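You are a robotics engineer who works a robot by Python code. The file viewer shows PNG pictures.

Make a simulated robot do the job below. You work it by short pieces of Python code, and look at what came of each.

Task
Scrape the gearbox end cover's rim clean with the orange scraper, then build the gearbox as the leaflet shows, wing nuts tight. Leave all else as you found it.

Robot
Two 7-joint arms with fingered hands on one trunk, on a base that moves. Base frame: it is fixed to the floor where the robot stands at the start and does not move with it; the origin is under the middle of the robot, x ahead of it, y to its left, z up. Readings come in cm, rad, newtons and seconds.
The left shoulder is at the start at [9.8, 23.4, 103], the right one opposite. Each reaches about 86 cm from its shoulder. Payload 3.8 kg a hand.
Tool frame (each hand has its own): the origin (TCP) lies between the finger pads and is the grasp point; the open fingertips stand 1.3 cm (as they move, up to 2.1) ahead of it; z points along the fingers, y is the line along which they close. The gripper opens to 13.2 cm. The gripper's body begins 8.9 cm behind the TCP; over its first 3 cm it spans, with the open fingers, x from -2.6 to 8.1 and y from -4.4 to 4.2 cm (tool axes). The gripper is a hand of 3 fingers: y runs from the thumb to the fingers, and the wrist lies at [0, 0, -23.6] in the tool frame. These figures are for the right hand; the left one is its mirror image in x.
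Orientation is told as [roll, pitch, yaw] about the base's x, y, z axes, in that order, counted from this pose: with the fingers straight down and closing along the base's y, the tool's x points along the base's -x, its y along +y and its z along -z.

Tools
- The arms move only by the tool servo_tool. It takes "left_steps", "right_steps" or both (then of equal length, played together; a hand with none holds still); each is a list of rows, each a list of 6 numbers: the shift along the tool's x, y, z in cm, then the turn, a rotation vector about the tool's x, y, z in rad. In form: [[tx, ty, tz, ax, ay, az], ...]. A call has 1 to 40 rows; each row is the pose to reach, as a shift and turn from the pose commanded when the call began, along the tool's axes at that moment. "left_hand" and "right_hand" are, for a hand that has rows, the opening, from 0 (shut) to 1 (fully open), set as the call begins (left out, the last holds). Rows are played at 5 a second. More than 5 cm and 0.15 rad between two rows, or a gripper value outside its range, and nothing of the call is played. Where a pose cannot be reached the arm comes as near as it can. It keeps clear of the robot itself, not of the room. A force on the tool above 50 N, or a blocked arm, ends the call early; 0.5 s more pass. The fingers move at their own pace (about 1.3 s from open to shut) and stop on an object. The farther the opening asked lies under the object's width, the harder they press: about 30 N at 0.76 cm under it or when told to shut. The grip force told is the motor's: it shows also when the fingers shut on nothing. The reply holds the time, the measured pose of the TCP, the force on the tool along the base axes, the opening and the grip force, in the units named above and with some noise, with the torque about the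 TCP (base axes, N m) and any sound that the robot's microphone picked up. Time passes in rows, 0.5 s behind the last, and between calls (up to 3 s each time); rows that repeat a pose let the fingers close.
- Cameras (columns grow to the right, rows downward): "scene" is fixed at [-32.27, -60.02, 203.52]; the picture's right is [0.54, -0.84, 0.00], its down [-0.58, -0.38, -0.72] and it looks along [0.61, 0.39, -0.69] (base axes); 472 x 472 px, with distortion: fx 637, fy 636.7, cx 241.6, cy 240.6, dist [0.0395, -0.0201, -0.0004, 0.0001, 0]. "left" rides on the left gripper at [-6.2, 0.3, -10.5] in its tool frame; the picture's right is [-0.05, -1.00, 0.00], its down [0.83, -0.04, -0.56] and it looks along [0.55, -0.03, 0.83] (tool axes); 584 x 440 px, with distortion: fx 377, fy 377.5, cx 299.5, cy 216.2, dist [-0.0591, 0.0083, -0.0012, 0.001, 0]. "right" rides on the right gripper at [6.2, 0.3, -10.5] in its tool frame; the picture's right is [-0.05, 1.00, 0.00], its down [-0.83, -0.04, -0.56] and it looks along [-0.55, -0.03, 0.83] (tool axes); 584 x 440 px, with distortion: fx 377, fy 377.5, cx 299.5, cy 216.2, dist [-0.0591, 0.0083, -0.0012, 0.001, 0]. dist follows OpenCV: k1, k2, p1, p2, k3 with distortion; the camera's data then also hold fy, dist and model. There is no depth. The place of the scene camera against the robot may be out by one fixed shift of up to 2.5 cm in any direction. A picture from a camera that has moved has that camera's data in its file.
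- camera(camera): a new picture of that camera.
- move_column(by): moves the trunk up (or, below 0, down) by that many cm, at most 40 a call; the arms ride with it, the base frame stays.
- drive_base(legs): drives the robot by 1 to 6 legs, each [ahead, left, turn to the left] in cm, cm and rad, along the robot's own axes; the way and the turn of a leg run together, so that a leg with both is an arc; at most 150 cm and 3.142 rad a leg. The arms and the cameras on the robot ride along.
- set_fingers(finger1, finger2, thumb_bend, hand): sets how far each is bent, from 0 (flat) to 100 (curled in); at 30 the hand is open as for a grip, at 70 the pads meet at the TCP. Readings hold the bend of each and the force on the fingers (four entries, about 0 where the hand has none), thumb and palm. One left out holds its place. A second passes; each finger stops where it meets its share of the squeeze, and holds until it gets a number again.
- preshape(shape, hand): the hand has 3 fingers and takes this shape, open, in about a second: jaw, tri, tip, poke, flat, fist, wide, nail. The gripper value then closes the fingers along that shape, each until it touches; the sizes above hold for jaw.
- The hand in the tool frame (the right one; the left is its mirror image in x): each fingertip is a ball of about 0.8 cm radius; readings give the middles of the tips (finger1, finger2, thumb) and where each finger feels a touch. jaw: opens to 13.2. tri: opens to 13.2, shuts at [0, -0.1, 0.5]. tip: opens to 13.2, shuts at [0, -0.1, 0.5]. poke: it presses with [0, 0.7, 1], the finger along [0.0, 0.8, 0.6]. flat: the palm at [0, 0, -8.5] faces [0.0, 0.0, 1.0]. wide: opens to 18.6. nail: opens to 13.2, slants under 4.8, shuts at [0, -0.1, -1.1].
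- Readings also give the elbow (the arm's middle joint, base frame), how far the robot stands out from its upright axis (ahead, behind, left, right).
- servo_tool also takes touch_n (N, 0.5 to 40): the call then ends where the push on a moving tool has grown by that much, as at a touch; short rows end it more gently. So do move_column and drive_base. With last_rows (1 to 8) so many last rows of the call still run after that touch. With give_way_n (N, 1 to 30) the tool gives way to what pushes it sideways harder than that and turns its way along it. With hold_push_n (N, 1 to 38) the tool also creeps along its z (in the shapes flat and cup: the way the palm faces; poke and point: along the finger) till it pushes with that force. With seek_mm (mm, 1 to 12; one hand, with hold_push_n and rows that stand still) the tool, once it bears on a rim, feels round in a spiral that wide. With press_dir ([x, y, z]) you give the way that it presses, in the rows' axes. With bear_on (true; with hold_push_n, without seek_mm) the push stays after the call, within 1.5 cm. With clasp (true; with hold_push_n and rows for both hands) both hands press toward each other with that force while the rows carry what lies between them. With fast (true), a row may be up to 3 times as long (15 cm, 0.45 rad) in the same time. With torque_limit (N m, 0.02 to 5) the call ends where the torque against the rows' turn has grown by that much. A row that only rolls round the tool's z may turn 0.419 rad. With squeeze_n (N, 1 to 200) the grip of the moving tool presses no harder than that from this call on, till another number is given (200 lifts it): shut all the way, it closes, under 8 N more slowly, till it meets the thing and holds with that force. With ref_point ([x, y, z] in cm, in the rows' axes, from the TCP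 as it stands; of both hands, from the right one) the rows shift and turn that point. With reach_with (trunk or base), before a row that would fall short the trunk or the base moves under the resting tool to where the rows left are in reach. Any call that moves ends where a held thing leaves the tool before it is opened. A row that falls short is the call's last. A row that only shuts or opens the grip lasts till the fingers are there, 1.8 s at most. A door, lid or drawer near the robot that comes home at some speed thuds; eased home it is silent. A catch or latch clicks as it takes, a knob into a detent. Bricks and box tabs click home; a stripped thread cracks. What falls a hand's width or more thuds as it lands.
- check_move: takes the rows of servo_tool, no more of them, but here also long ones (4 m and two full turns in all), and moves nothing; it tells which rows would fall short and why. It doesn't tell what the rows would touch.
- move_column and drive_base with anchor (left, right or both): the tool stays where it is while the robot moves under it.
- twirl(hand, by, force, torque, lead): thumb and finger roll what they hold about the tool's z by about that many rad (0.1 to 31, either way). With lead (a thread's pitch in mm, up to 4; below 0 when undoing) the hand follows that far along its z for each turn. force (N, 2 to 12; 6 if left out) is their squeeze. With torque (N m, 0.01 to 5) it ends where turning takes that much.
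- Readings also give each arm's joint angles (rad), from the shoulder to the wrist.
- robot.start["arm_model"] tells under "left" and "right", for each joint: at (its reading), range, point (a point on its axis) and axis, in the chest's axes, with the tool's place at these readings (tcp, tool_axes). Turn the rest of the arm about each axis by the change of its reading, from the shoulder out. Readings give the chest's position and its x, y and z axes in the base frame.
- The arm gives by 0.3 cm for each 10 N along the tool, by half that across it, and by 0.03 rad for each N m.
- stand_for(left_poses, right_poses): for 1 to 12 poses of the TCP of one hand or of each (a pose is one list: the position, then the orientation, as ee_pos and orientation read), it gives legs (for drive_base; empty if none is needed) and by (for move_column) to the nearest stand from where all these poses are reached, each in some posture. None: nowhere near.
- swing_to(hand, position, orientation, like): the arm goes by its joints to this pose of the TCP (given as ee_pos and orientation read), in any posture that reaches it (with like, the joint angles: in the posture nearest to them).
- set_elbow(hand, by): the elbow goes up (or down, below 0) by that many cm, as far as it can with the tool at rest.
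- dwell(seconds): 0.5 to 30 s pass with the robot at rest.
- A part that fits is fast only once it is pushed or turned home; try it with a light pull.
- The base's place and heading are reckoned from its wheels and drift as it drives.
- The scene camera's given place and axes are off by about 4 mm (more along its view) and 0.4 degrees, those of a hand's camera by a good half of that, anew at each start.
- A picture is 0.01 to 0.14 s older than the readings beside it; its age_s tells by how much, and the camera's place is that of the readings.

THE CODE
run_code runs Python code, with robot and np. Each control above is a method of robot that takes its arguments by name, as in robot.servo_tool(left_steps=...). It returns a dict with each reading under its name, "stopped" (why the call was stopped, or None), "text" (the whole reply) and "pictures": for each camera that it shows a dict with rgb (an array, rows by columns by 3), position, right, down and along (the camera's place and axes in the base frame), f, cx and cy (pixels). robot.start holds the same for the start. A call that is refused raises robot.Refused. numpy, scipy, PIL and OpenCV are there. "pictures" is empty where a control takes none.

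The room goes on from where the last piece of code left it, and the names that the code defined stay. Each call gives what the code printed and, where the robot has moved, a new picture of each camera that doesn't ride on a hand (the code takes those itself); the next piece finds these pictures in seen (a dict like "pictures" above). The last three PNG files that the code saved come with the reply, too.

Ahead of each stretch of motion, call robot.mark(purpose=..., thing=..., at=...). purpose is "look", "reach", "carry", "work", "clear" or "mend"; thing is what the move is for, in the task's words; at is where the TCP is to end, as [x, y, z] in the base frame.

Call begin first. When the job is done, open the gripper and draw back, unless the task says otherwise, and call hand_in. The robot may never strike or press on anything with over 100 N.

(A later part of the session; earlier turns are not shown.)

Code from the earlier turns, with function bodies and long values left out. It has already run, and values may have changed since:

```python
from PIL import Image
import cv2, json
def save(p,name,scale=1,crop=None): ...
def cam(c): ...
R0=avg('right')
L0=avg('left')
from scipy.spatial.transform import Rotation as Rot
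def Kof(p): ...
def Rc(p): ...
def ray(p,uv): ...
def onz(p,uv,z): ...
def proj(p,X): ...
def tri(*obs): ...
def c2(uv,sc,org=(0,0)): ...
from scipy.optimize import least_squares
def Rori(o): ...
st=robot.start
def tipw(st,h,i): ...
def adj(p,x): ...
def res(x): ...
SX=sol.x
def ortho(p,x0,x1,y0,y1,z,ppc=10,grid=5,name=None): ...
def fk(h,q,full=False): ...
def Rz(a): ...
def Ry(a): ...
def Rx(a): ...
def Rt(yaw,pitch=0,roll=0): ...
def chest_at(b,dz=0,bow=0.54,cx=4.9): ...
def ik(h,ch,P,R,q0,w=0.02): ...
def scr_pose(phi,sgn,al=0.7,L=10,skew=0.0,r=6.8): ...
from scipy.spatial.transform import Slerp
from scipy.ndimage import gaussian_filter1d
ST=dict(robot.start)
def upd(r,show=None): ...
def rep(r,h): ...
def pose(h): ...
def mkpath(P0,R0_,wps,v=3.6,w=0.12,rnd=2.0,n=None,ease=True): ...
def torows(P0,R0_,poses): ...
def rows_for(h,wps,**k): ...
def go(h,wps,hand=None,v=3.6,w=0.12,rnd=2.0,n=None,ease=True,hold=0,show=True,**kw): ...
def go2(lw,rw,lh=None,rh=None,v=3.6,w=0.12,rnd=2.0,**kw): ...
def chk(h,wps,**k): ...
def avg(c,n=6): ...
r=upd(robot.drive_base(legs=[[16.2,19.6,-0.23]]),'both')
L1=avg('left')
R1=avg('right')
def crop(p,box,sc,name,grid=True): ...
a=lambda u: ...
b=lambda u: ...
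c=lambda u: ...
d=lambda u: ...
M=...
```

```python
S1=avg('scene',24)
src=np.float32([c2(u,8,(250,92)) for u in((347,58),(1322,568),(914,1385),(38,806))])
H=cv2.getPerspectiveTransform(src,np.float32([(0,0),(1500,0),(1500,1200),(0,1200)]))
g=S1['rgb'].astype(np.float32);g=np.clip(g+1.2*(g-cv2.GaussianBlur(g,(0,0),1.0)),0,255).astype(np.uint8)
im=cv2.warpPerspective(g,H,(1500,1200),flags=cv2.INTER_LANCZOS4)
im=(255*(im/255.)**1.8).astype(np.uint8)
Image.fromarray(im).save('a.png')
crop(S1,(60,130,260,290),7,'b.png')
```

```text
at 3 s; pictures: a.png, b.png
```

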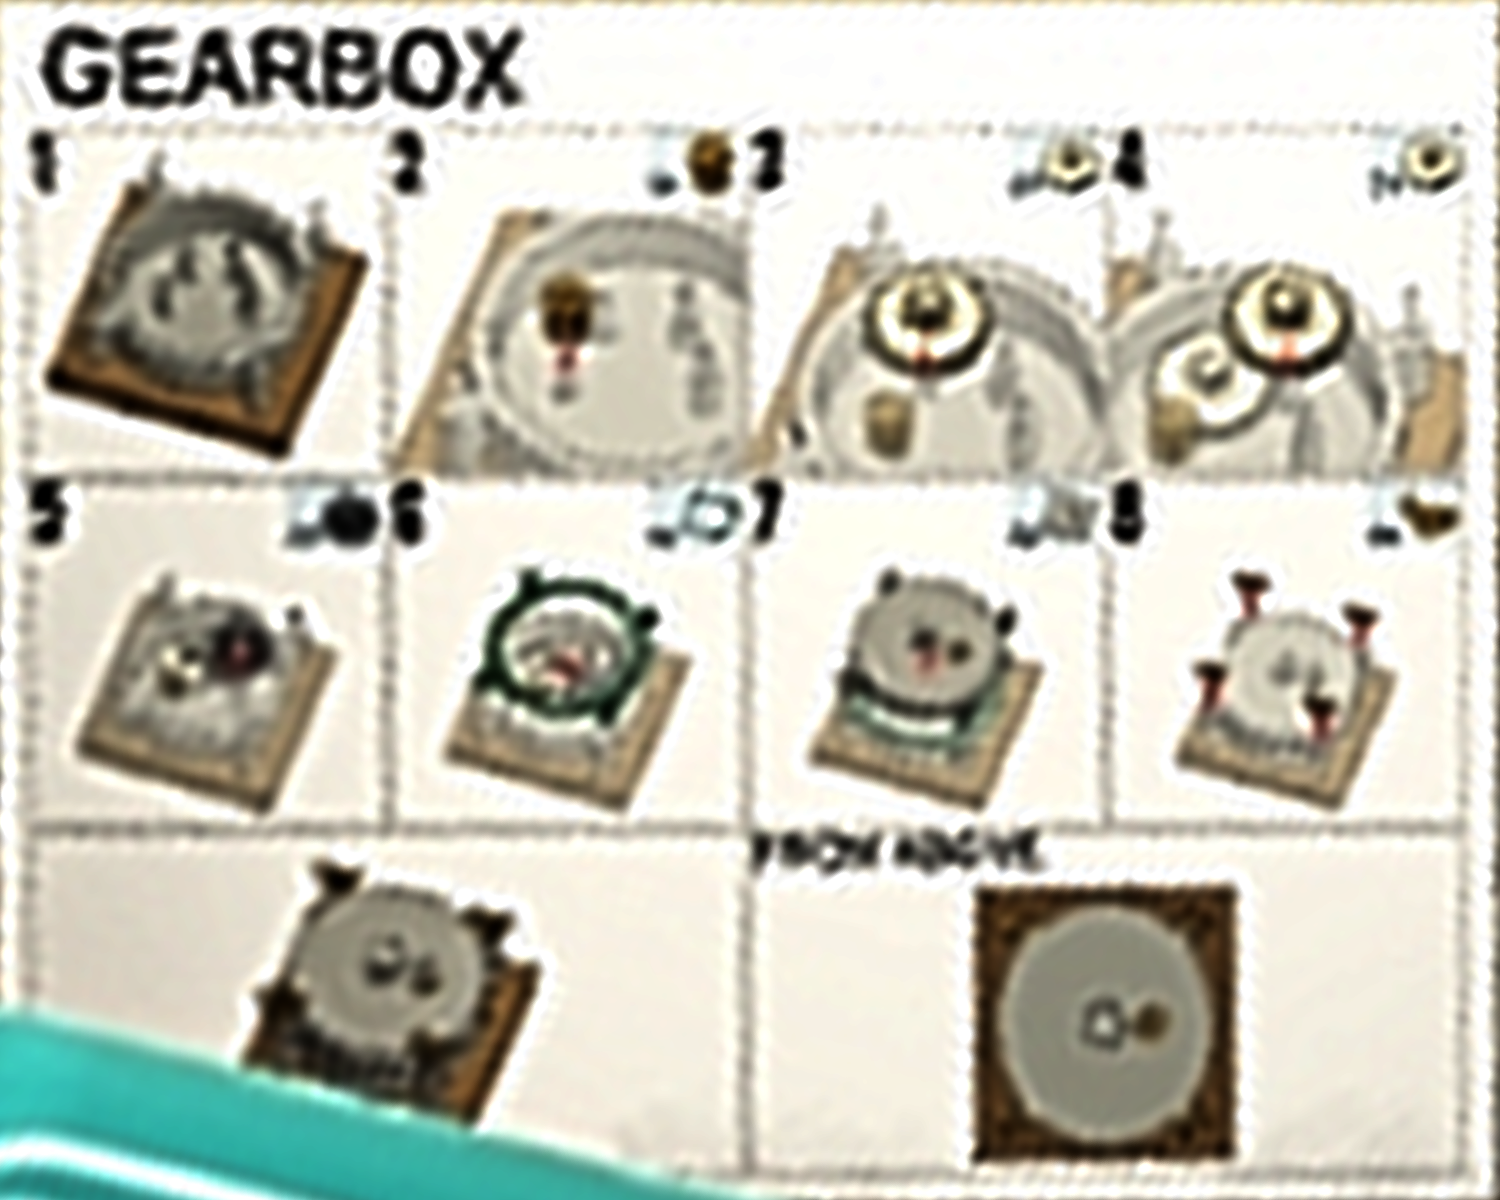

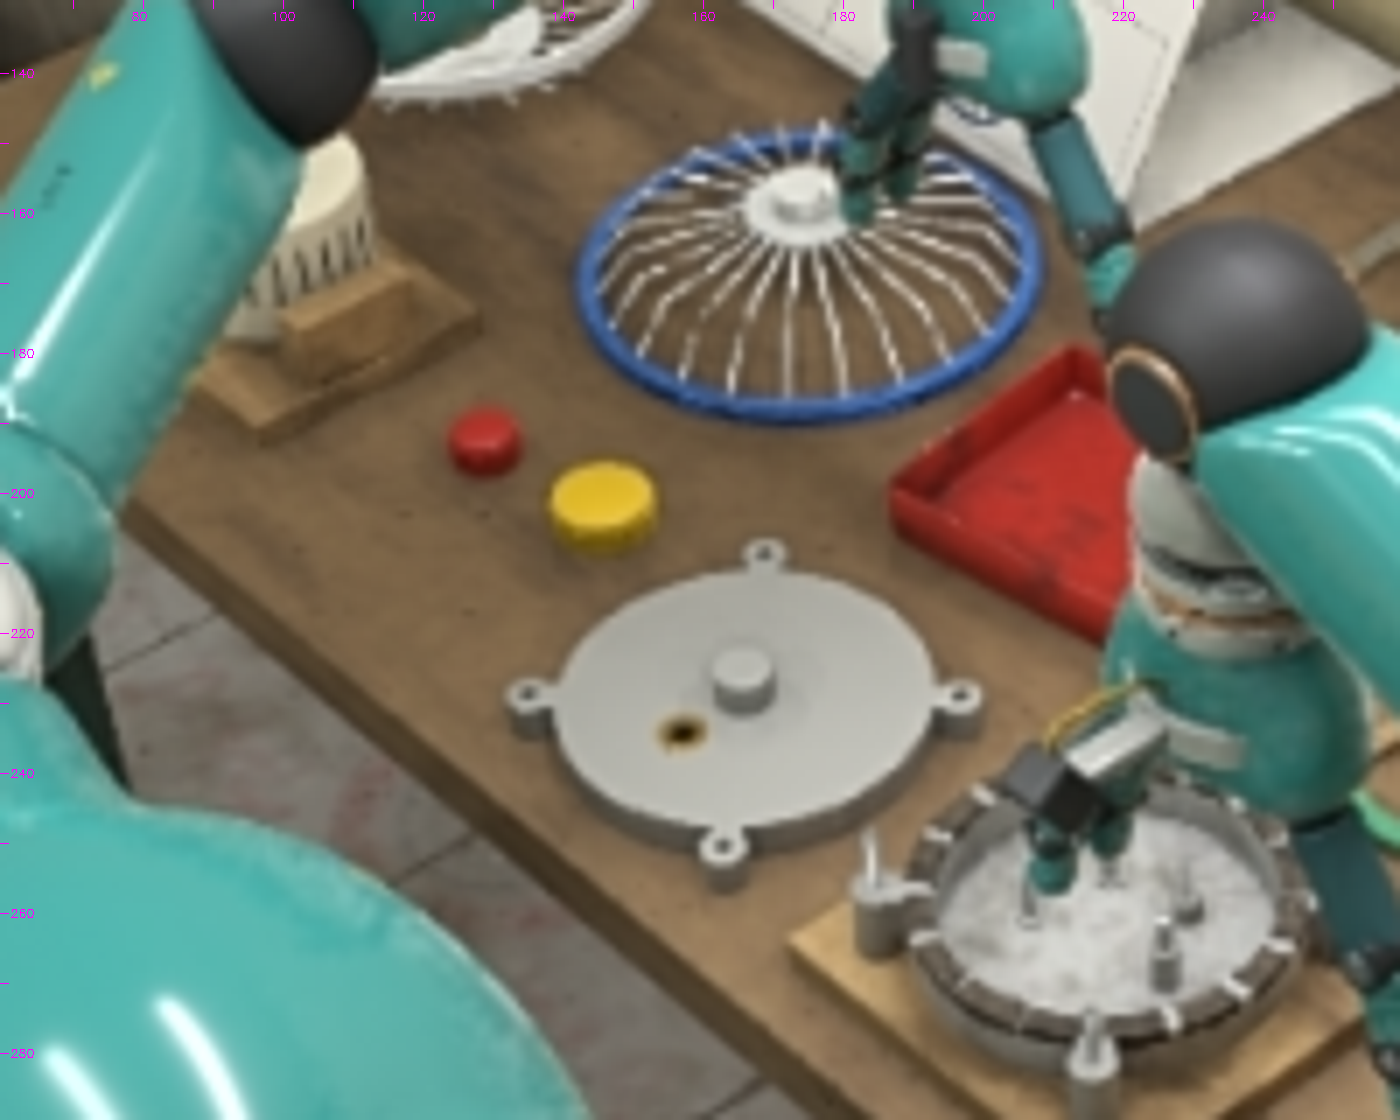

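```python
hb=onz(R1,a((758,308)),82.1);hf=onz(R1,a((735,795)),82.1);tp=onz(R1,a((718,1131)),81.4);print(hb,hf,tp)
u=(hf-hb)[:2];u/=np.linalg.norm(u);syaw=np.arctan2(u[1],u[0]);G=hf[:2]-2.1*u;print(G,syaw)
lw=[([66,40,100],Rt(1.25))];rw=[([G[0],G[1],88],Rt(syaw))]
chk('left',lw);chk('right',rw)
robot.mark(purpose='reach',thing='orange scraper',at=[float(G[0]),float(G[1]),88])
r=go2(lw,rw,rh=0.33)
L2=avg('left');R2=avg('right');save(L2,'l.png',2);save(R2,'r.png',2)
```

```text
[ 51.139 -11.435  82.1  ] [ 59.66  -14.499  82.1  ] [ 67.681 -17.428  81.4  ]
[ 57.684 -13.789] -0.34524019120987137
every row is in reach
left fingertips at the last pose, as now bent (base frame): [[59.4, 43.5, 99.5], [58.6, 41.2, 99.6], [73.1, 37.6, 99.6]]
every row is in reach
right fingertips at the last pose, as now bent (base frame): [[59.0, -6.4, 87.5], [61.2, -7.2, 87.5], [55.1, -20.9, 87.6]]
t 6.1 stopped: None
  left P [66.08, 39.99, 100.24] o [0.001, -0.004, 1.248] F [0.7, -0.5, 0.3] T [-0.02, 0.0, 0.0] open 13.21 grip 0.1 ff [0.1, 0.0, 0.0, 0.0, 0.1, 0.0] 
    tips [[-1.14, 7.42, 0.51], [1.25, 7.38, 0.51], [-0.02, -7.59, 0.43]] q [2.218, 1.745, -1.134, 1.991, -1.108, 1.887, 0.756] el [50.51, 63.22, 113.53]
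  right P [57.6, -13.73, 88.1] o [-0.005, 0.001, -0.346] F [-0.1, 0.4, -0.5] T [0.01, 0.0, -0.01] open 4.37 grip 0.0 ff [0.0, 0.0, 0.0, 0.0, 0.0, 0.0] 
    tips [[1.2, 2.95, 0.48], [-1.16, 2.91, 0.54], [-0.09, -3.07, 0.44]] q [1.897, 1.368, -1.037, 2.068, 1.775, -1.702, -0.284] el [37.98, -35.79, 107.36]
  | left joints allow a turn about the tool's z of: [3.665, -2.269]
  | right joints allow a turn about the tool's z of: [3.316, -2.618]
at 6 s; pictures: scene, l.png, r.png
```

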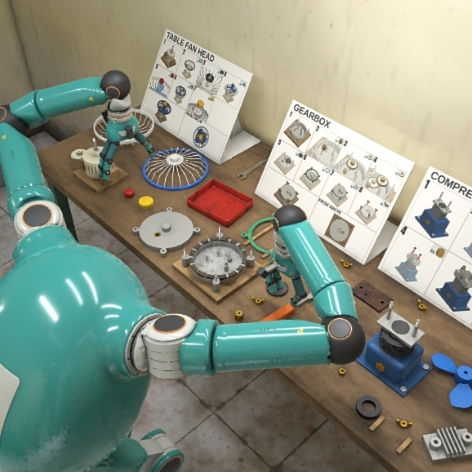

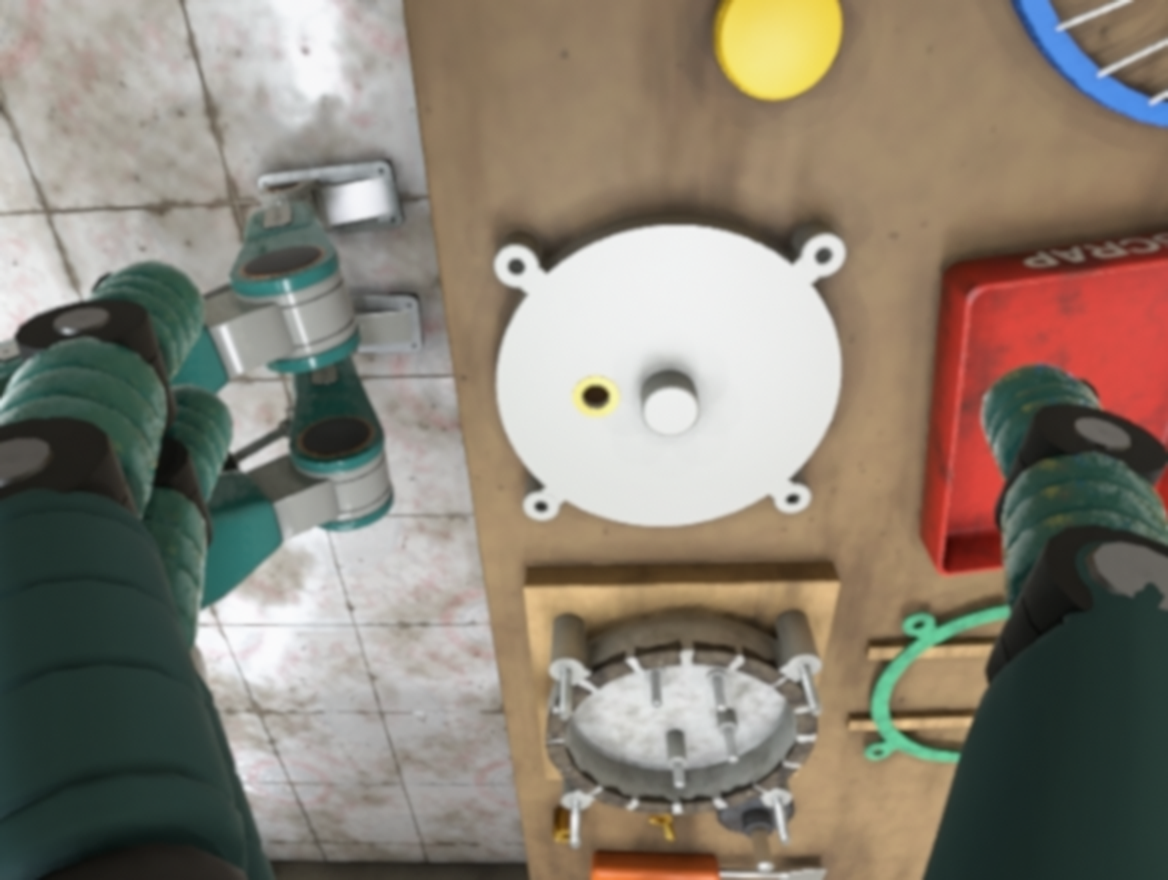

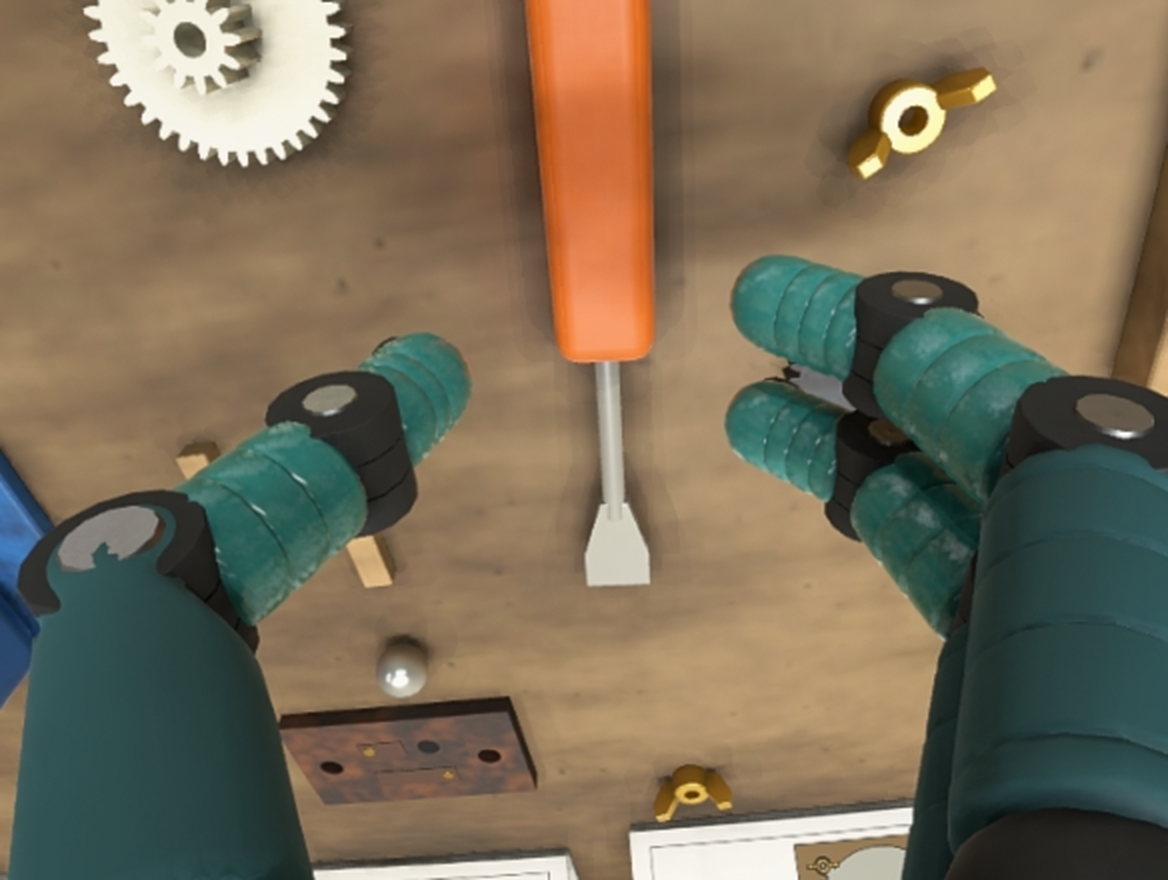

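```python
e=lambda u:c2(u,2)
for k,(u,v) in {'spot1':(a((1399,481)),e((1090,61))),'spot2':(a((428,603)),e((379,243))),'spot3':(a((362,653)),e((342,286))),'white':(a((249,371)),e((190,39))),'W1':(a((1159,540)),e((913,120))),'W1a':(a((1094,598)),e((870,166))),'W1b':(a((1236,522)),e((983,88))),'tipL':(a((668,1129)),e((586,585))),'tipR':(a((768,1133)),e((650,583))),'neck':(a((724,1003)),e((614,504))),'hf':(a((735,803)),e((607,361))),'W2':(e((590,669)),e((692,794)))}.items(): print(k,*tri((R1,u),(R2,v)))
for k,(u,v) in {'earNR':((674,591),(541,506)),'earNL':((416,580),(516,266)),'earFL':((388,347),(823,255)),'earFR':((708,363),(793,498)),'hole':((546,540),(596,396)),'knob':((546,503),(670,410)),'gask':((1029,152),(919,623))}.items(): print(k,*tri((L1,e(u)),(L2,e(v))))
S2=avg('scene',12);S2c=adj(S2,SX)
crop(L2,(250,275,430,435),8,'a.png');crop(S2,(165,220,265,305),14,'b.png');crop(S2,(60,135,130,200),14,'c.png')
```

```text
spot1 [58.176 -1.909 79.741] [0.1, 0.1]
spot2 [ 55.884 -19.365  79.257] [0.06, 0.06]
spot3 [ 56.499 -20.913  79.326] [0.07, 0.07]
white [ 50.092 -19.804  81.452] [0.04, 0.04]
W1 [57.773 -6.189 80.4  ] [0.08, 0.08]
W1a [58.15  -7.502 81.17 ] [0.08, 0.08]
W1b [57.413 -4.87  81.163] [0.09, 0.09]
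tipL [ 66.314 -17.906  82.703] [0.04, 0.04]
tipR [ 66.376 -15.927  83.34 ] [0.01, 0.01]
neck [ 57.004 -13.368  91.701] [0.06, 0.06]
hf [ 61.178 -15.073  79.896] [0.0, 0.0]
W2 [ 79.447 -18.961  81.825] [0.0, 0.0]
earNR [58.747 24.55  82.215] [0.03, 0.03]
earNL [61.525 36.364 82.164] [0.02, 0.02]
earFL [73.368 33.594 82.134] [0.06, 0.06]
earFR [70.593 21.778 82.222] [0.04, 0.04]
hole [62.976 29.79  82.235] [0.02, 0.02]
knob [66.028 29.027 83.503] [0.03, 0.03]
gask [76.425 10.196 81.566] [0.0, 0.0]
at 6 s; pictures: a.png, b.png, c.png
```

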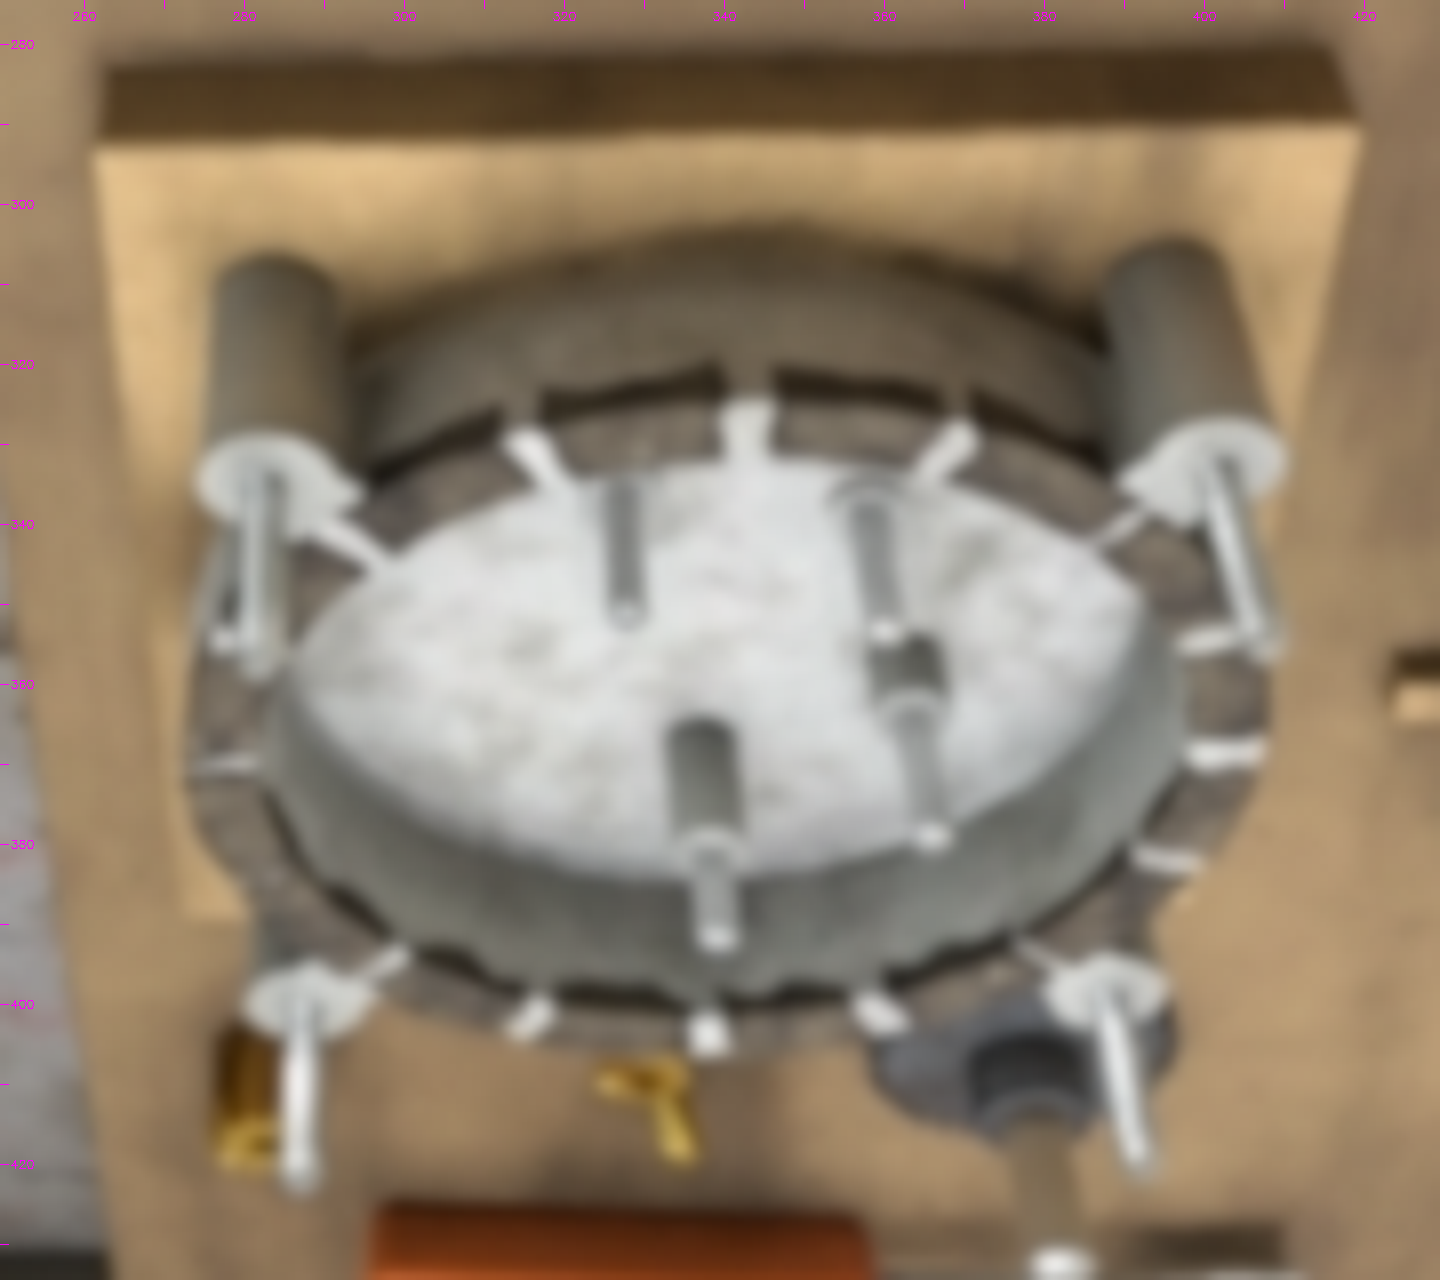

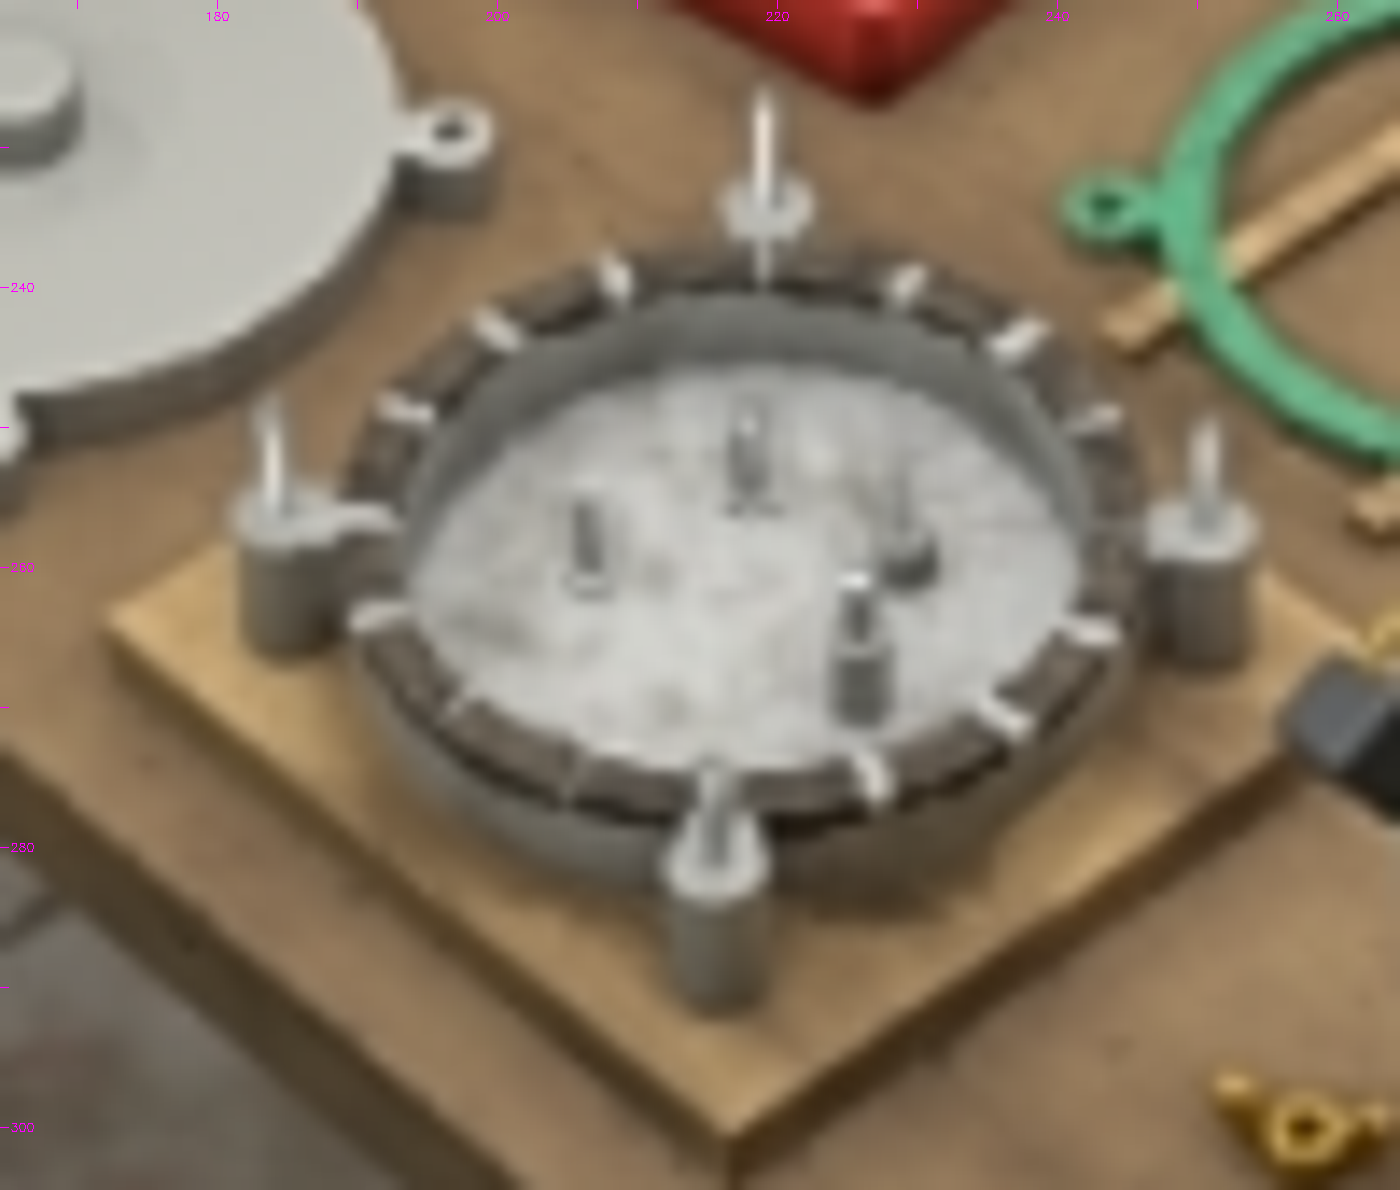

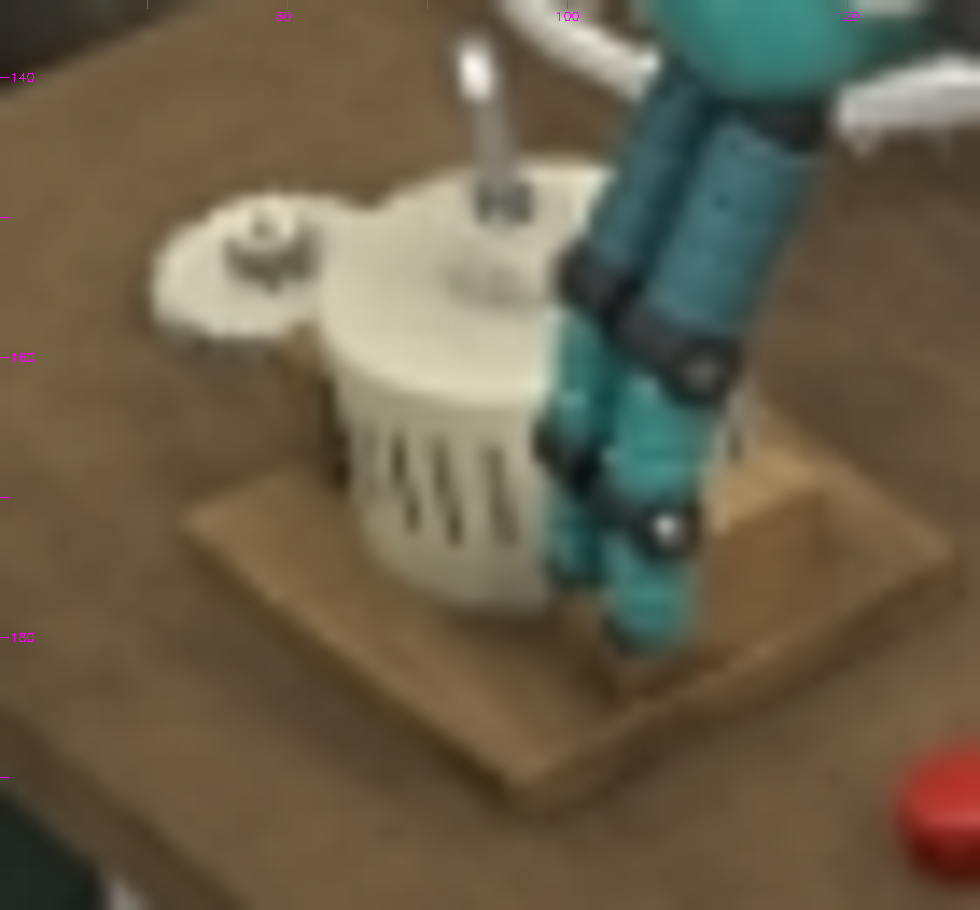

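```python
for nm,p in dict(L0=L0,L1=L1,L2=L2,R0=R0,R1=R1,R2=R2).items():
    h='left' if nm[0]=='L' else 'right'
    if 'tool' not in p: p['tool']=(np.array(st[h+'_ee_pos']),Rori(st[h+'_orientation']))
    P,R=p['tool'];print(nm,R.T@(p['position']-P),Rot.from_matrix(R.T@Rc(p)).as_rotvec())
def fkw(h,r=None):
    r=r or ST;p,R=fk(h,r[h+'_joint angles']);A=np.array(r['chest axes']).T
    return np.array(r['chest position'])+A@p,A@R
for h in('left','right'):
    P,R=fkw(h);print(h,P,pose(h)[0],Rot.from_matrix(R@pose(h)[1].T).as_rotvec())
print(ST['chest position'],ST['chest axes'],ST['robot x, y, heading'])
for i in range(3):
    p=cam('right');print(p['position'],p['along'],p['age_s'])
```

```text
L0 [ -6.279   0.58  -10.342] [-0.449  0.476 -1.572]
L1 [ -6.345   0.409 -10.443] [-0.453  0.477 -1.57 ]
L2 [ -6.274   0.45  -10.375] [-0.453  0.478 -1.571]
R0 [  6.069   0.236 -10.556] [-0.452 -0.477  1.572]
R1 [  6.198   0.292 -10.383] [-0.45  -0.475  1.572]
R2 [  6.149   0.286 -10.375] [-0.452 -0.475  1.57 ]
left [ 66.01   40.009 100.197] [ 66.08  39.99 100.24] [-0.002 -0.001  0.001]
right [ 57.617 -13.725  87.949] [ 57.6  -13.73  88.1 ] [0.001 0.001 0.001]
[23.15, 16.2, 102.7] [[0.8367, -0.1955, -0.5116], [0.2275, 0.9738, 0.0001], [0.4982, -0.1164, 0.8592]] [18.19, 17.44, -0.232]
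[ 51.94 -11.33  98.48] [ 0.509 -0.218 -0.833] 0.111
[ 51.94 -11.33  98.48] [ 0.509 -0.218 -0.833] 0.111
[ 51.94 -11.33  98.48] [ 0.509 -0.218 -0.833] 0.111
at 6 s; pictures: none, as the robot has not moved
```

```python
def sph(p,X,r,n=60):
    v=X-p['position'];D=np.linalg.norm(v);v=v/D;a_=np.cross(v,[0,0,1.] if abs(v[2])<.9 else [1.,0,0]);a_/=np.linalg.norm(a_);b_=np.cross(v,a_)
    t=np.linspace(0,2*np.pi,n);rr=r*np.sqrt(1-(r/D)**2)
    return X-v*r*r/D+rr*(np.outer(np.cos(t),a_)+np.outer(np.sin(t),b_))
def circ(Cc,r,n=72,R=np.eye(3)):
    t=np.linspace(0,2*np.pi,n);return np.array(Cc)+r*(np.outer(np.cos(t),R[:,0])+np.outer(np.sin(t),R[:,1]))
def over(p,box,sc,name,curves=(),pts=(),gam=1):
    im=Image.fromarray(p['rgb']).crop(box);im=np.array(im.resize((im.width*sc,im.height*sc),Image.BICUBIC))
    if gam!=1: im=(255*(im/255.)**gam).astype(np.uint8)
    f=lambda X:((np.atleast_2d(proj(p,X))-box[:2]+.5)*sc-.5)
    for cv in curves: cv2.polylines(im,[np.round(f(cv)*16).astype(np.int32)],False,(255,0,255),1,cv2.LINE_AA,4)
    for X in pts: cv2.drawMarker(im,tuple(np.round(f(X)[0]).astype(int).tolist()),(255,0,0),cv2.MARKER_CROSS,11,1)
    Image.fromarray(im).save(name)
def tips(h): P,R=pose(h);return [P+R@np.array(t) for t in ST[h+'_fingertips']]
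over(R2,(160,110,450,260),5,'a.png',[sph(R2,t,.8) for t in tips('right')])
over(L2,(0,110,584,260),3,'b.png',[sph(L2,t,.8) for t in tips('left')])
```

```text
at 6 s; pictures: a.png, b.png
```

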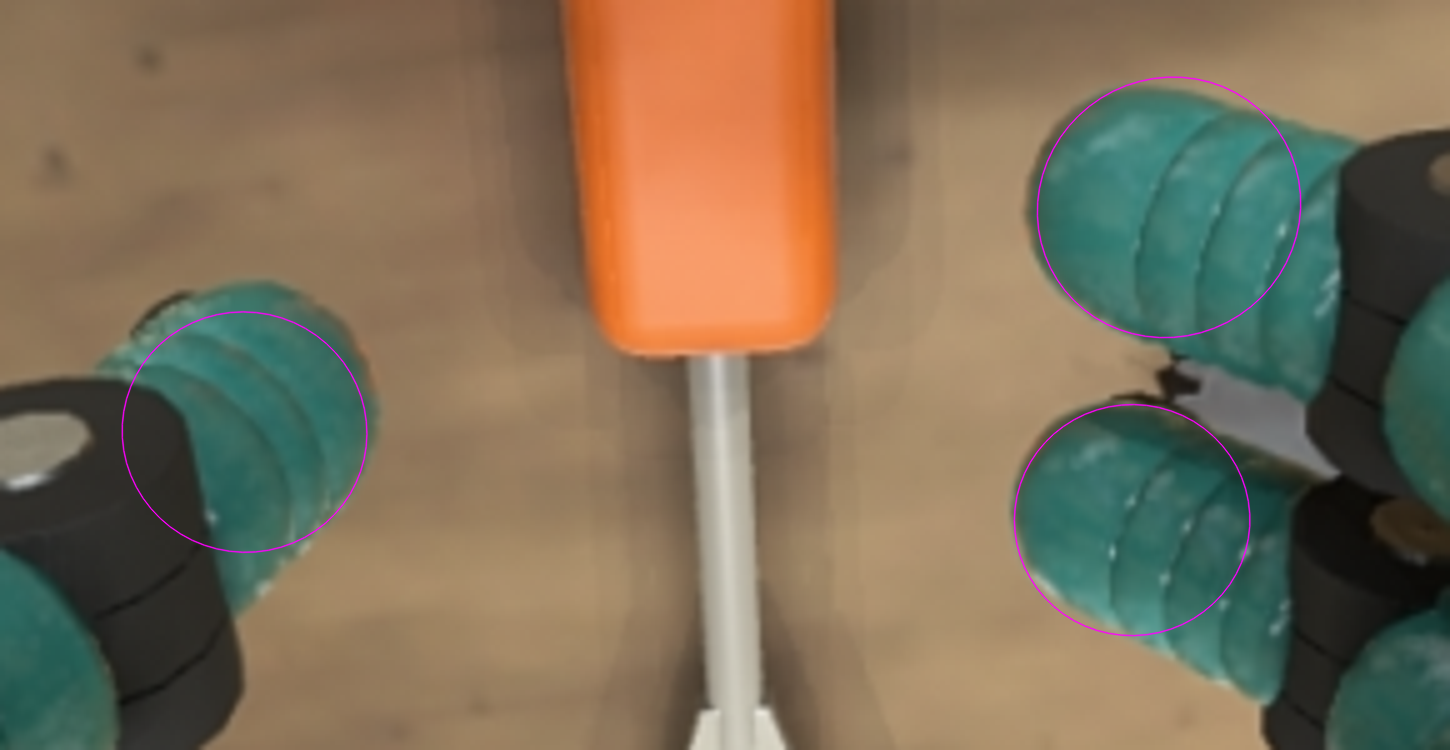

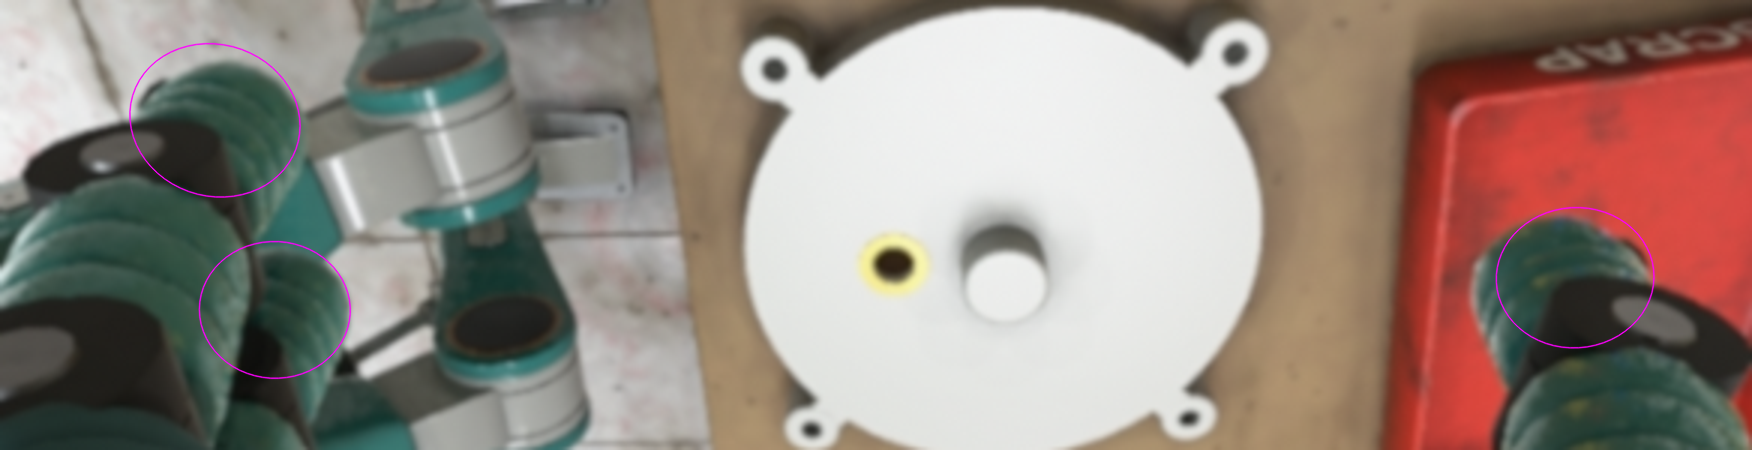

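```python
PIC={'S':(S2,'scene',1),'L0':(L0,'left',0),'L1':(L1,'left',1),'L2':(L2,'left',1),'R0':(R0,'right',0),'R1':(R1,'right',1),'R2':(R2,'right',1)}
OBS=[]
def ob(name,sd=0.5,**k):
    for pk,uv in k.items(): OBS.append((pk,name,np.array(uv,float),sd))
s7=lambda u:c2(u,7,(125,170));s14=lambda u:c2(u,14,(165,220));l4=lambda u:c2(u,4,(300,0));l8=lambda u:c2(u,8,(250,275));s8=lambda u:c2(u,8,(310,240));s77=lambda u:c2(u,7,(60,130))
ob('t1',R1=a((1399,481)),R0=b((1113,473)),R2=e((1090,61)))
ob('t2',R1=a((428,603)),R0=b((297,427)),R2=e((379,243)))
ob('t3',R1=a((362,653)),R0=b((222,452)),R2=e((342,286)))
ob('t4',R1=a((946,898)),R0=b((634,711)));ob('t5',R1=a((1319,213)),R0=b((1127,282)))
ob('pinion',R1=a((1166,165)),R0=b((1054,257)),S=s7((799,1001)))
ob('white',R1=a((249,371)),R0=b((256,258)),R2=e((190,39)),S=c2((871,1027),3))
ob('W1',R1=a((1159,540)),R0=b((925,496)),R2=e((913,120)),S=s14((1305,1126)))
ob('W1a',R1=a((1094,598)),R0=b((870,538)),R2=e((870,166)));ob('W1b',R1=a((1236,522)),R0=b((999,505)),R2=e((983,88)))
ob('shaft',R1=a((1162,985)),R0=b((846,849)),L2=l8((1058,1266)))
ob('tipL',R1=a((668,1129)),R0=b((346,855)),R2=e((586,585)));ob('tipR',R1=a((768,1133)),R0=b((429,875)),R2=e((650,583)))
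ob('neck',R1=a((724,1003)),R0=b((436,770)),R2=e((614,504)))
ob('gNR',R1=c((106,979)),R0=d((719,664)),L2=e((878,751)));ob('gFR',R1=c((47,1299)),R0=d((604,846)),S=s7((1268,459)));ob('gFL',R1=c((470,1282)),R0=d((873,869)),S=s7((1048,313)))
ob('gNL',L1=e((1029,152)),L2=e((919,623)),S=s14((1107,205)))
ob('W2',R1=e((590,669)),R0=d((257,803)),R2=e((692,794)),S=s8((291,195)));ob('W3',R1=e((293,694)),R0=e((347,746)),S=s8((895,529)))
ob('W4',R0=e((55,394)),S=c2((1212,1270),3))
ob('vp1',S=s8((406,380)),R0=d((74,723)),R1=e((473,636)),R2=e((489,756)));ob('vp2',S=s8((577,497)),R0=e((448,712)),R1=e((377,638)),R2=e((332,768)))
ob('eNR',L0=e((481,121)),L1=e((674,591)),L2=e((541,506)),S=s77((724,846)));ob('eNL',L0=e((94,14)),L1=e((416,580)),L2=e((516,266)),S=s77((529,693)))
ob('eFL',L1=e((388,347)),L2=e((823,255)),S=s77((765,553)));ob('eFR',L1=e((708,363)),L2=e((793,498)),S=s77((960,695)))
ob('hole',L1=e((546,540)),L2=e((596,396)),S=s77((683,733)));ob('knob',L1=e((546,503)),L2=e((670,410)),S=s77((745,671)))
ob('bNL',L0=l4((292,386)),L1=e((871,637)),L2=l8((266,482)),S=s14((282,518)))
ob('bNR',L0=l4((975,615)),R1=c((396,269)),L2=l8((305,1003)),S=s14((716,860)))
ob('bFR',R1=c((270,826)),R0=d((887,622)),L2=l8((1108,992)),S=s14((1203,528)))
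ob('bFL',L1=e((962,402)),L2=l8((1222,462)),S=s14((766,208)))
ob('sNL',0.8,L0=l4((326,448)),L1=e((886,685)),L2=l8((258,660)));ob('sNR',0.8,L0=l4((1070,686)),R1=c((461,333)),L2=l8((299,1178)));ob('sFR',0.8,R1=c((314,913)),R0=d((917,691)),L2=l8((1139,1162)));ob('sFL',0.8,L2=l8((1262,645)),S=s14((764,97)))
ob('pA',L0=l4((635,129)),L2=l8((627,614)),L1=e((973,553)));ob('pD',L0=l4((1098,188)),L2=l8((717,937)),S=s14((855,580)))
ob('pB',0.8,L2=l8((886,631)),S=s14((748,412)));ob('pC',0.8,L2=l8((931,836)),S=s14((900,485)))
ob('pA0',L0=l4((586,108)),S=s14((588,582)));ob('pD0',L0=l4((1037,168)),L2=l8((710,848)),R1=c((468,557)),S=s14((858,640)))
ob('brdNL',L0=l4((62,412)),L2=l8((95,150)),S=s14((103,622)),L1=e((783,613)));ob('brdFL',L2=l8((1362,124)),L1=e((873,292)));ob('brdFR',R1=c((90,828)),R0=d((753,580)));ob('brdNR',R1=c((198,87)),S=s14((730,1132)),L2=l8((183,917)))
CON=[]   # extra constraints f(points)->residuals
def con_cover(Pn):
    r=[]
    for pre in('b','s','e','g'):
        Q=np.array([Pn[pre+k] for k in('NR','FR','FL','NL')]);m=Q.mean(0);r+=list((Q[:,2]-m[2])/.02)
        v=[(Q[i,:2]-m[:2])@Rz(i*np.pi/2)[:2,:2] for i in range(4)];v=np.array(v);r+=list(((v-v.mean(0))/.02).ravel())
        if pre=='b': rb=np.linalg.norm(v.mean(0))
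        else: r.append((np.linalg.norm(v.mean(0))-rb)/.02)
    for k in('NR','FR','FL','NL'): r+=list((Pn['s'+k]-Pn['b'+k])[:2]/.02)
    for k in'AD': r+=list((Pn['p'+k]-Pn['p'+k+'0'])[:2]/.03)
    for grp in(['t1','t2','t3','t4','t5'],['W1','W2','W3','W4'],['brdNL','brdFL','brdFR','brdNR'],['tipL','tipR'],['W1a','W1b'],['vp1','vp2']):
        z=np.array([Pn[k][2] for k in grp]);r+=list((z-z.mean())/.02)
    return r
CON.append(con_cover)
MOUNT={}
for h in('left','right'):
    ps=[p for p,cn,_ in PIC.values() if cn==h]
    MOUNT[h]=(np.mean([p['tool'][1].T@(p['position']-p['tool'][0]) for p in ps],0),Rot.from_matrix([p['tool'][1].T@Rc(p) for p in ps]).mean().as_matrix())
def fused(p,h):
    P,R=p['tool'];t,M=MOUNT[h];R2_=Rc(p)@M.T;Rf=Rot.from_matrix([R,R2_]).mean().as_matrix()
    return (P+p['position']-Rf@t)/2,Rf
def mkcam(p,h,m,noise=np.zeros(6),stand=np.zeros(3),piv=(18,17)):
    P,R=fused(p,h);t,M=MOUNT[h];P=P+noise[:3];R=Rot.from_rotvec(noise[3:]).as_matrix()@R
    pv=np.array([piv[0],piv[1],0]);Z=Rz(stand[2]);P=Z@(P-pv)+pv+[stand[0],stand[1],0];R=Z@R
    q=dict(p);q['position']=P+R@(t+m[:3]);A=R@Rot.from_rotvec(m[3:]).as_matrix()@M
    q['right'],q['down'],q['along']=A[:,0],A[:,1],A[:,2];q['toolc']=(P,R);return q
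def projf(p,X):
    Xc=(X-p['position'])@Rc(p);x=Xc[...,0]/Xc[...,2];y=Xc[...,1]/Xc[...,2]
    k1,k2,p1,p2,k3=p['dist'];r2=x*x+y*y;f=1+k1*r2+k2*r2*r2
    return np.stack([p['f']*(x*f+2*p1*x*y+p2*(r2+2*x*x))+p['cx'],p['fy']*(y*f+p1*(r2+2*y*y)+2*p2*x*y)+p['cy']],-1)
PT={};CAL={}
def BA(ref=1,verbose=True):
    names=sorted({o[1] for o in OBS});hp=[k for k in PIC if PIC[k][1]!='scene'];stands=sorted({v[2] for v in PIC.values()}-{ref})
    for n in names:
        if n not in PT:
            oo=[(adj(PIC[k][0],SX) if PIC[k][1]=='scene' else PIC[k][0],uv) for k,nn,uv,_ in OBS if nn==n]
            PT[n]=tri(*oo)[0] if len(oo)>1 else onz(*oo[0],82)
            if not 78<PT[n][2]<92: PT[n]=onz(*oo[0],82)
    x0=np.r_[CAL.get('left',np.zeros(6)),CAL.get('right',np.zeros(6)),CAL.get('scene',SX),np.zeros(3*len(stands)+6*len(hp)),np.concatenate([PT[n] for n in names])]
    o1=18+3*len(stands);o2=o1+6*len(hp)
    idx={k:([names.index(o[1]) for o in OBS if o[0]==k],np.array([o[2] for o in OBS if o[0]==k]),np.array([o[3] for o in OBS if o[0]==k])) for k in PIC}
    cache={}
    def cams(x):
        out={}
        for k,(p,cn,sd) in PIC.items():
            if cn=='scene': args=(x[12:18],)
            else: args=(x[0:6] if cn=='left' else x[6:12],x[o1+6*hp.index(k):][:6],np.zeros(3) if sd==ref else x[18+3*stands.index(sd):][:3])
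            key=(k,np.concatenate(args).tobytes())
            if key not in cache: cache[key]=adj(p,*args) if cn=='scene' else mkcam(p,cn,*args)
            out[k]=cache[key]
        return out
    def f(x):
        X=x[o2:].reshape(-1,3);cs=cams(x);r=[]
        for k in PIC:
            i,uv,sd=idx[k]
            if len(i): r.append(((projf(cs[k],X[i])-uv)/sd[:,None]).ravel())
        pr=np.array([.2]*3+[.004]*3);r+=[x[:6]/pr,x[6:12]/pr,x[12:15]/1.5,x[15:18]/.007,(x[18:o1].reshape(-1,3)/[.7,.7,.01]).ravel(),(x[o1:o2].reshape(-1,6)/([.05]*3+[.0012]*3)).ravel()]
        Pn=dict(zip(names,X))
        for cf in CON: r.append(np.array(cf(Pn)))
        return np.concatenate(r)
    s=least_squares(f,x0,loss='soft_l1',f_scale=2,x_scale='jac',max_nfev=25);x=s.x
    CAL.update(left=x[:6],right=x[6:12],scene=x[12:18]);PT.update(zip(names,x[o2:].reshape(-1,3)));cs=cams(x);CAL['cams']=cs;CAL['stands']=dict(zip(stands,x[18:o1].reshape(-1,3)))
    if verbose:
        print('L',x[:6],'R',x[6:12],'S',x[12:18],'stands',x[18:o1],'rms',np.sqrt(np.mean(s.fun**2)))
        for k,n,uv,sd in OBS:
            er=projf(cs[k],PT[n])-uv
            if np.linalg.norm(er)>2.5*sd: print(' off',k,n,er)
        print('max noise',np.abs(x[o1:o2].reshape(-1,6)).max(0))
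BA()
for n in sorted(PT): print(n,PT[n])
```

```text
L [-0.128  0.018  0.079 -0.001 -0.004 -0.001] R [-0.004  0.128 -0.087 -0.    -0.003 -0.002] S [-1.174  0.26  -0.391  0.001  0.004 -0.009] stands [ 0.195  0.03  -0.006] rms 0.43357738208494634
 off L1 bFL [ 0.037 -1.335]
max noise [0.021 0.018 0.047 0.001 0.001 0.   ]
W1 [57.8   -6.132 80.911]
W1a [58.169 -7.42  81.669]
W1b [57.449 -4.841 81.666]
W2 [ 81.314 -19.313  80.911]
W3 [ 78.193 -41.585  80.912]
W4 [ 45.115 -50.12   80.908]
bFL [69.428 13.259 84.876]
bFR [66.419  1.372 84.869]
bNL [57.552 16.258 84.871]
bNR [54.539  4.381 84.867]
brdFL [72.432 15.436 81.565]
brdFR [68.063 -1.797 81.569]
brdNL [56.037 19.472 81.565]
brdNR [51.641  2.144 81.572]
eFL [73.424 33.719 81.646]
eFR [70.625 21.755 81.649]
eNL [61.455 36.503 81.644]
eNR [58.651 24.542 81.65 ]
gFL [88.413  6.958 80.9  ]
gFR [85.429 -4.932 80.907]
gNL [76.529  9.948 80.905]
gNR [73.539 -1.938 80.905]
hole [62.926 29.855 81.693]
knob [66.02  29.085 82.997]
neck [ 65.166 -16.329  81.229]
pA [61.338 11.88  84.425]
pA0 [61.341 11.874 82.263]
pB [64.696 10.574 84.521]
pC [64.511  6.662 85.154]
pD [61.202  5.73  85.672]
pD0 [61.213  5.733 84.214]
pinion [51.007 -4.764 82.024]
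sFL [69.428 13.256 87.559]
sFR [66.419  1.374 87.554]
sNL [57.549 16.259 87.553]
sNR [54.544  4.383 87.556]
shaft [64.481 -7.855 84.439]
t1 [58.282 -1.835 80.041]
t2 [ 55.875 -19.029  80.044]
t3 [ 56.498 -20.573  80.041]
t4 [ 64.762 -11.696  80.041]
t5 [53.156 -2.415 80.042]
tipL [ 67.922 -18.414  81.245]
tipR [ 68.627 -16.488  81.246]
vp1 [ 75.787 -26.113  80.796]
vp2 [ 74.219 -32.709  80.797]
white [ 50.24  -19.583  81.882]
at 6 s; pictures: none, as the robot has not moved
```

```python
cs=CAL['cams']
CC=np.mean([PT['b'+k] for k in('NR','FR','FL','NL')],0);CANG=np.arctan2(*(PT['bFR']-PT['bNR'])[1::-1]);print(CC,CANG)
for z in (81.2,82.0,82.4):
    print(z,onz(cs['R2'],e((607,361)),z),onz(cs['R1'],a((735,803)),z),onz(cs['R0'],b((525,641)),z),'edges',onz(cs['R2'],e((527,10)),z),onz(cs['R2'],e((651,10)),z),onz(cs['R2'],e((555,330)),z),onz(cs['R2'],e((654,330)),z))
over(cs['L0'],(360,0,584,190),6,'a.png',[circ(CC,r_) for r_ in(6.4,7.4)])
over(cs['L2'],(250,275,430,435),7,'b.png',[circ(CC,r_) for r_ in(6.4,7.4)],[PT['p'+k] for k in 'ABCD'])
```

```text
[61.984  8.818 84.871] -0.24800579720731505
81.2 [ 60.689 -14.718  81.2  ] [ 60.784 -14.717  81.2  ] [ 61.182 -14.364  81.2  ] edges [ 52.54  -13.139  81.2  ] [ 53.521 -10.802  81.2  ] [ 59.356 -15.601  81.2  ] [ 60.322 -13.274  81.2  ]
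82.0 [ 60.288 -14.556  82.   ] [ 60.286 -14.527  82.   ] [ 60.37  -14.459  82.   ] edges [ 52.515 -13.05   82.   ] [ 53.45 -10.82  82.  ] [ 59.017 -15.399  82.   ] [ 59.938 -13.179  82.   ]
82.4 [ 60.088 -14.475  82.4  ] [ 60.037 -14.433  82.4  ] [ 59.963 -14.507  82.4  ] edges [ 52.502 -13.006  82.4  ] [ 53.415 -10.829  82.4  ] [ 58.848 -15.297  82.4  ] [ 59.746 -13.131  82.4  ]
at 6 s; pictures: a.png, b.png
```

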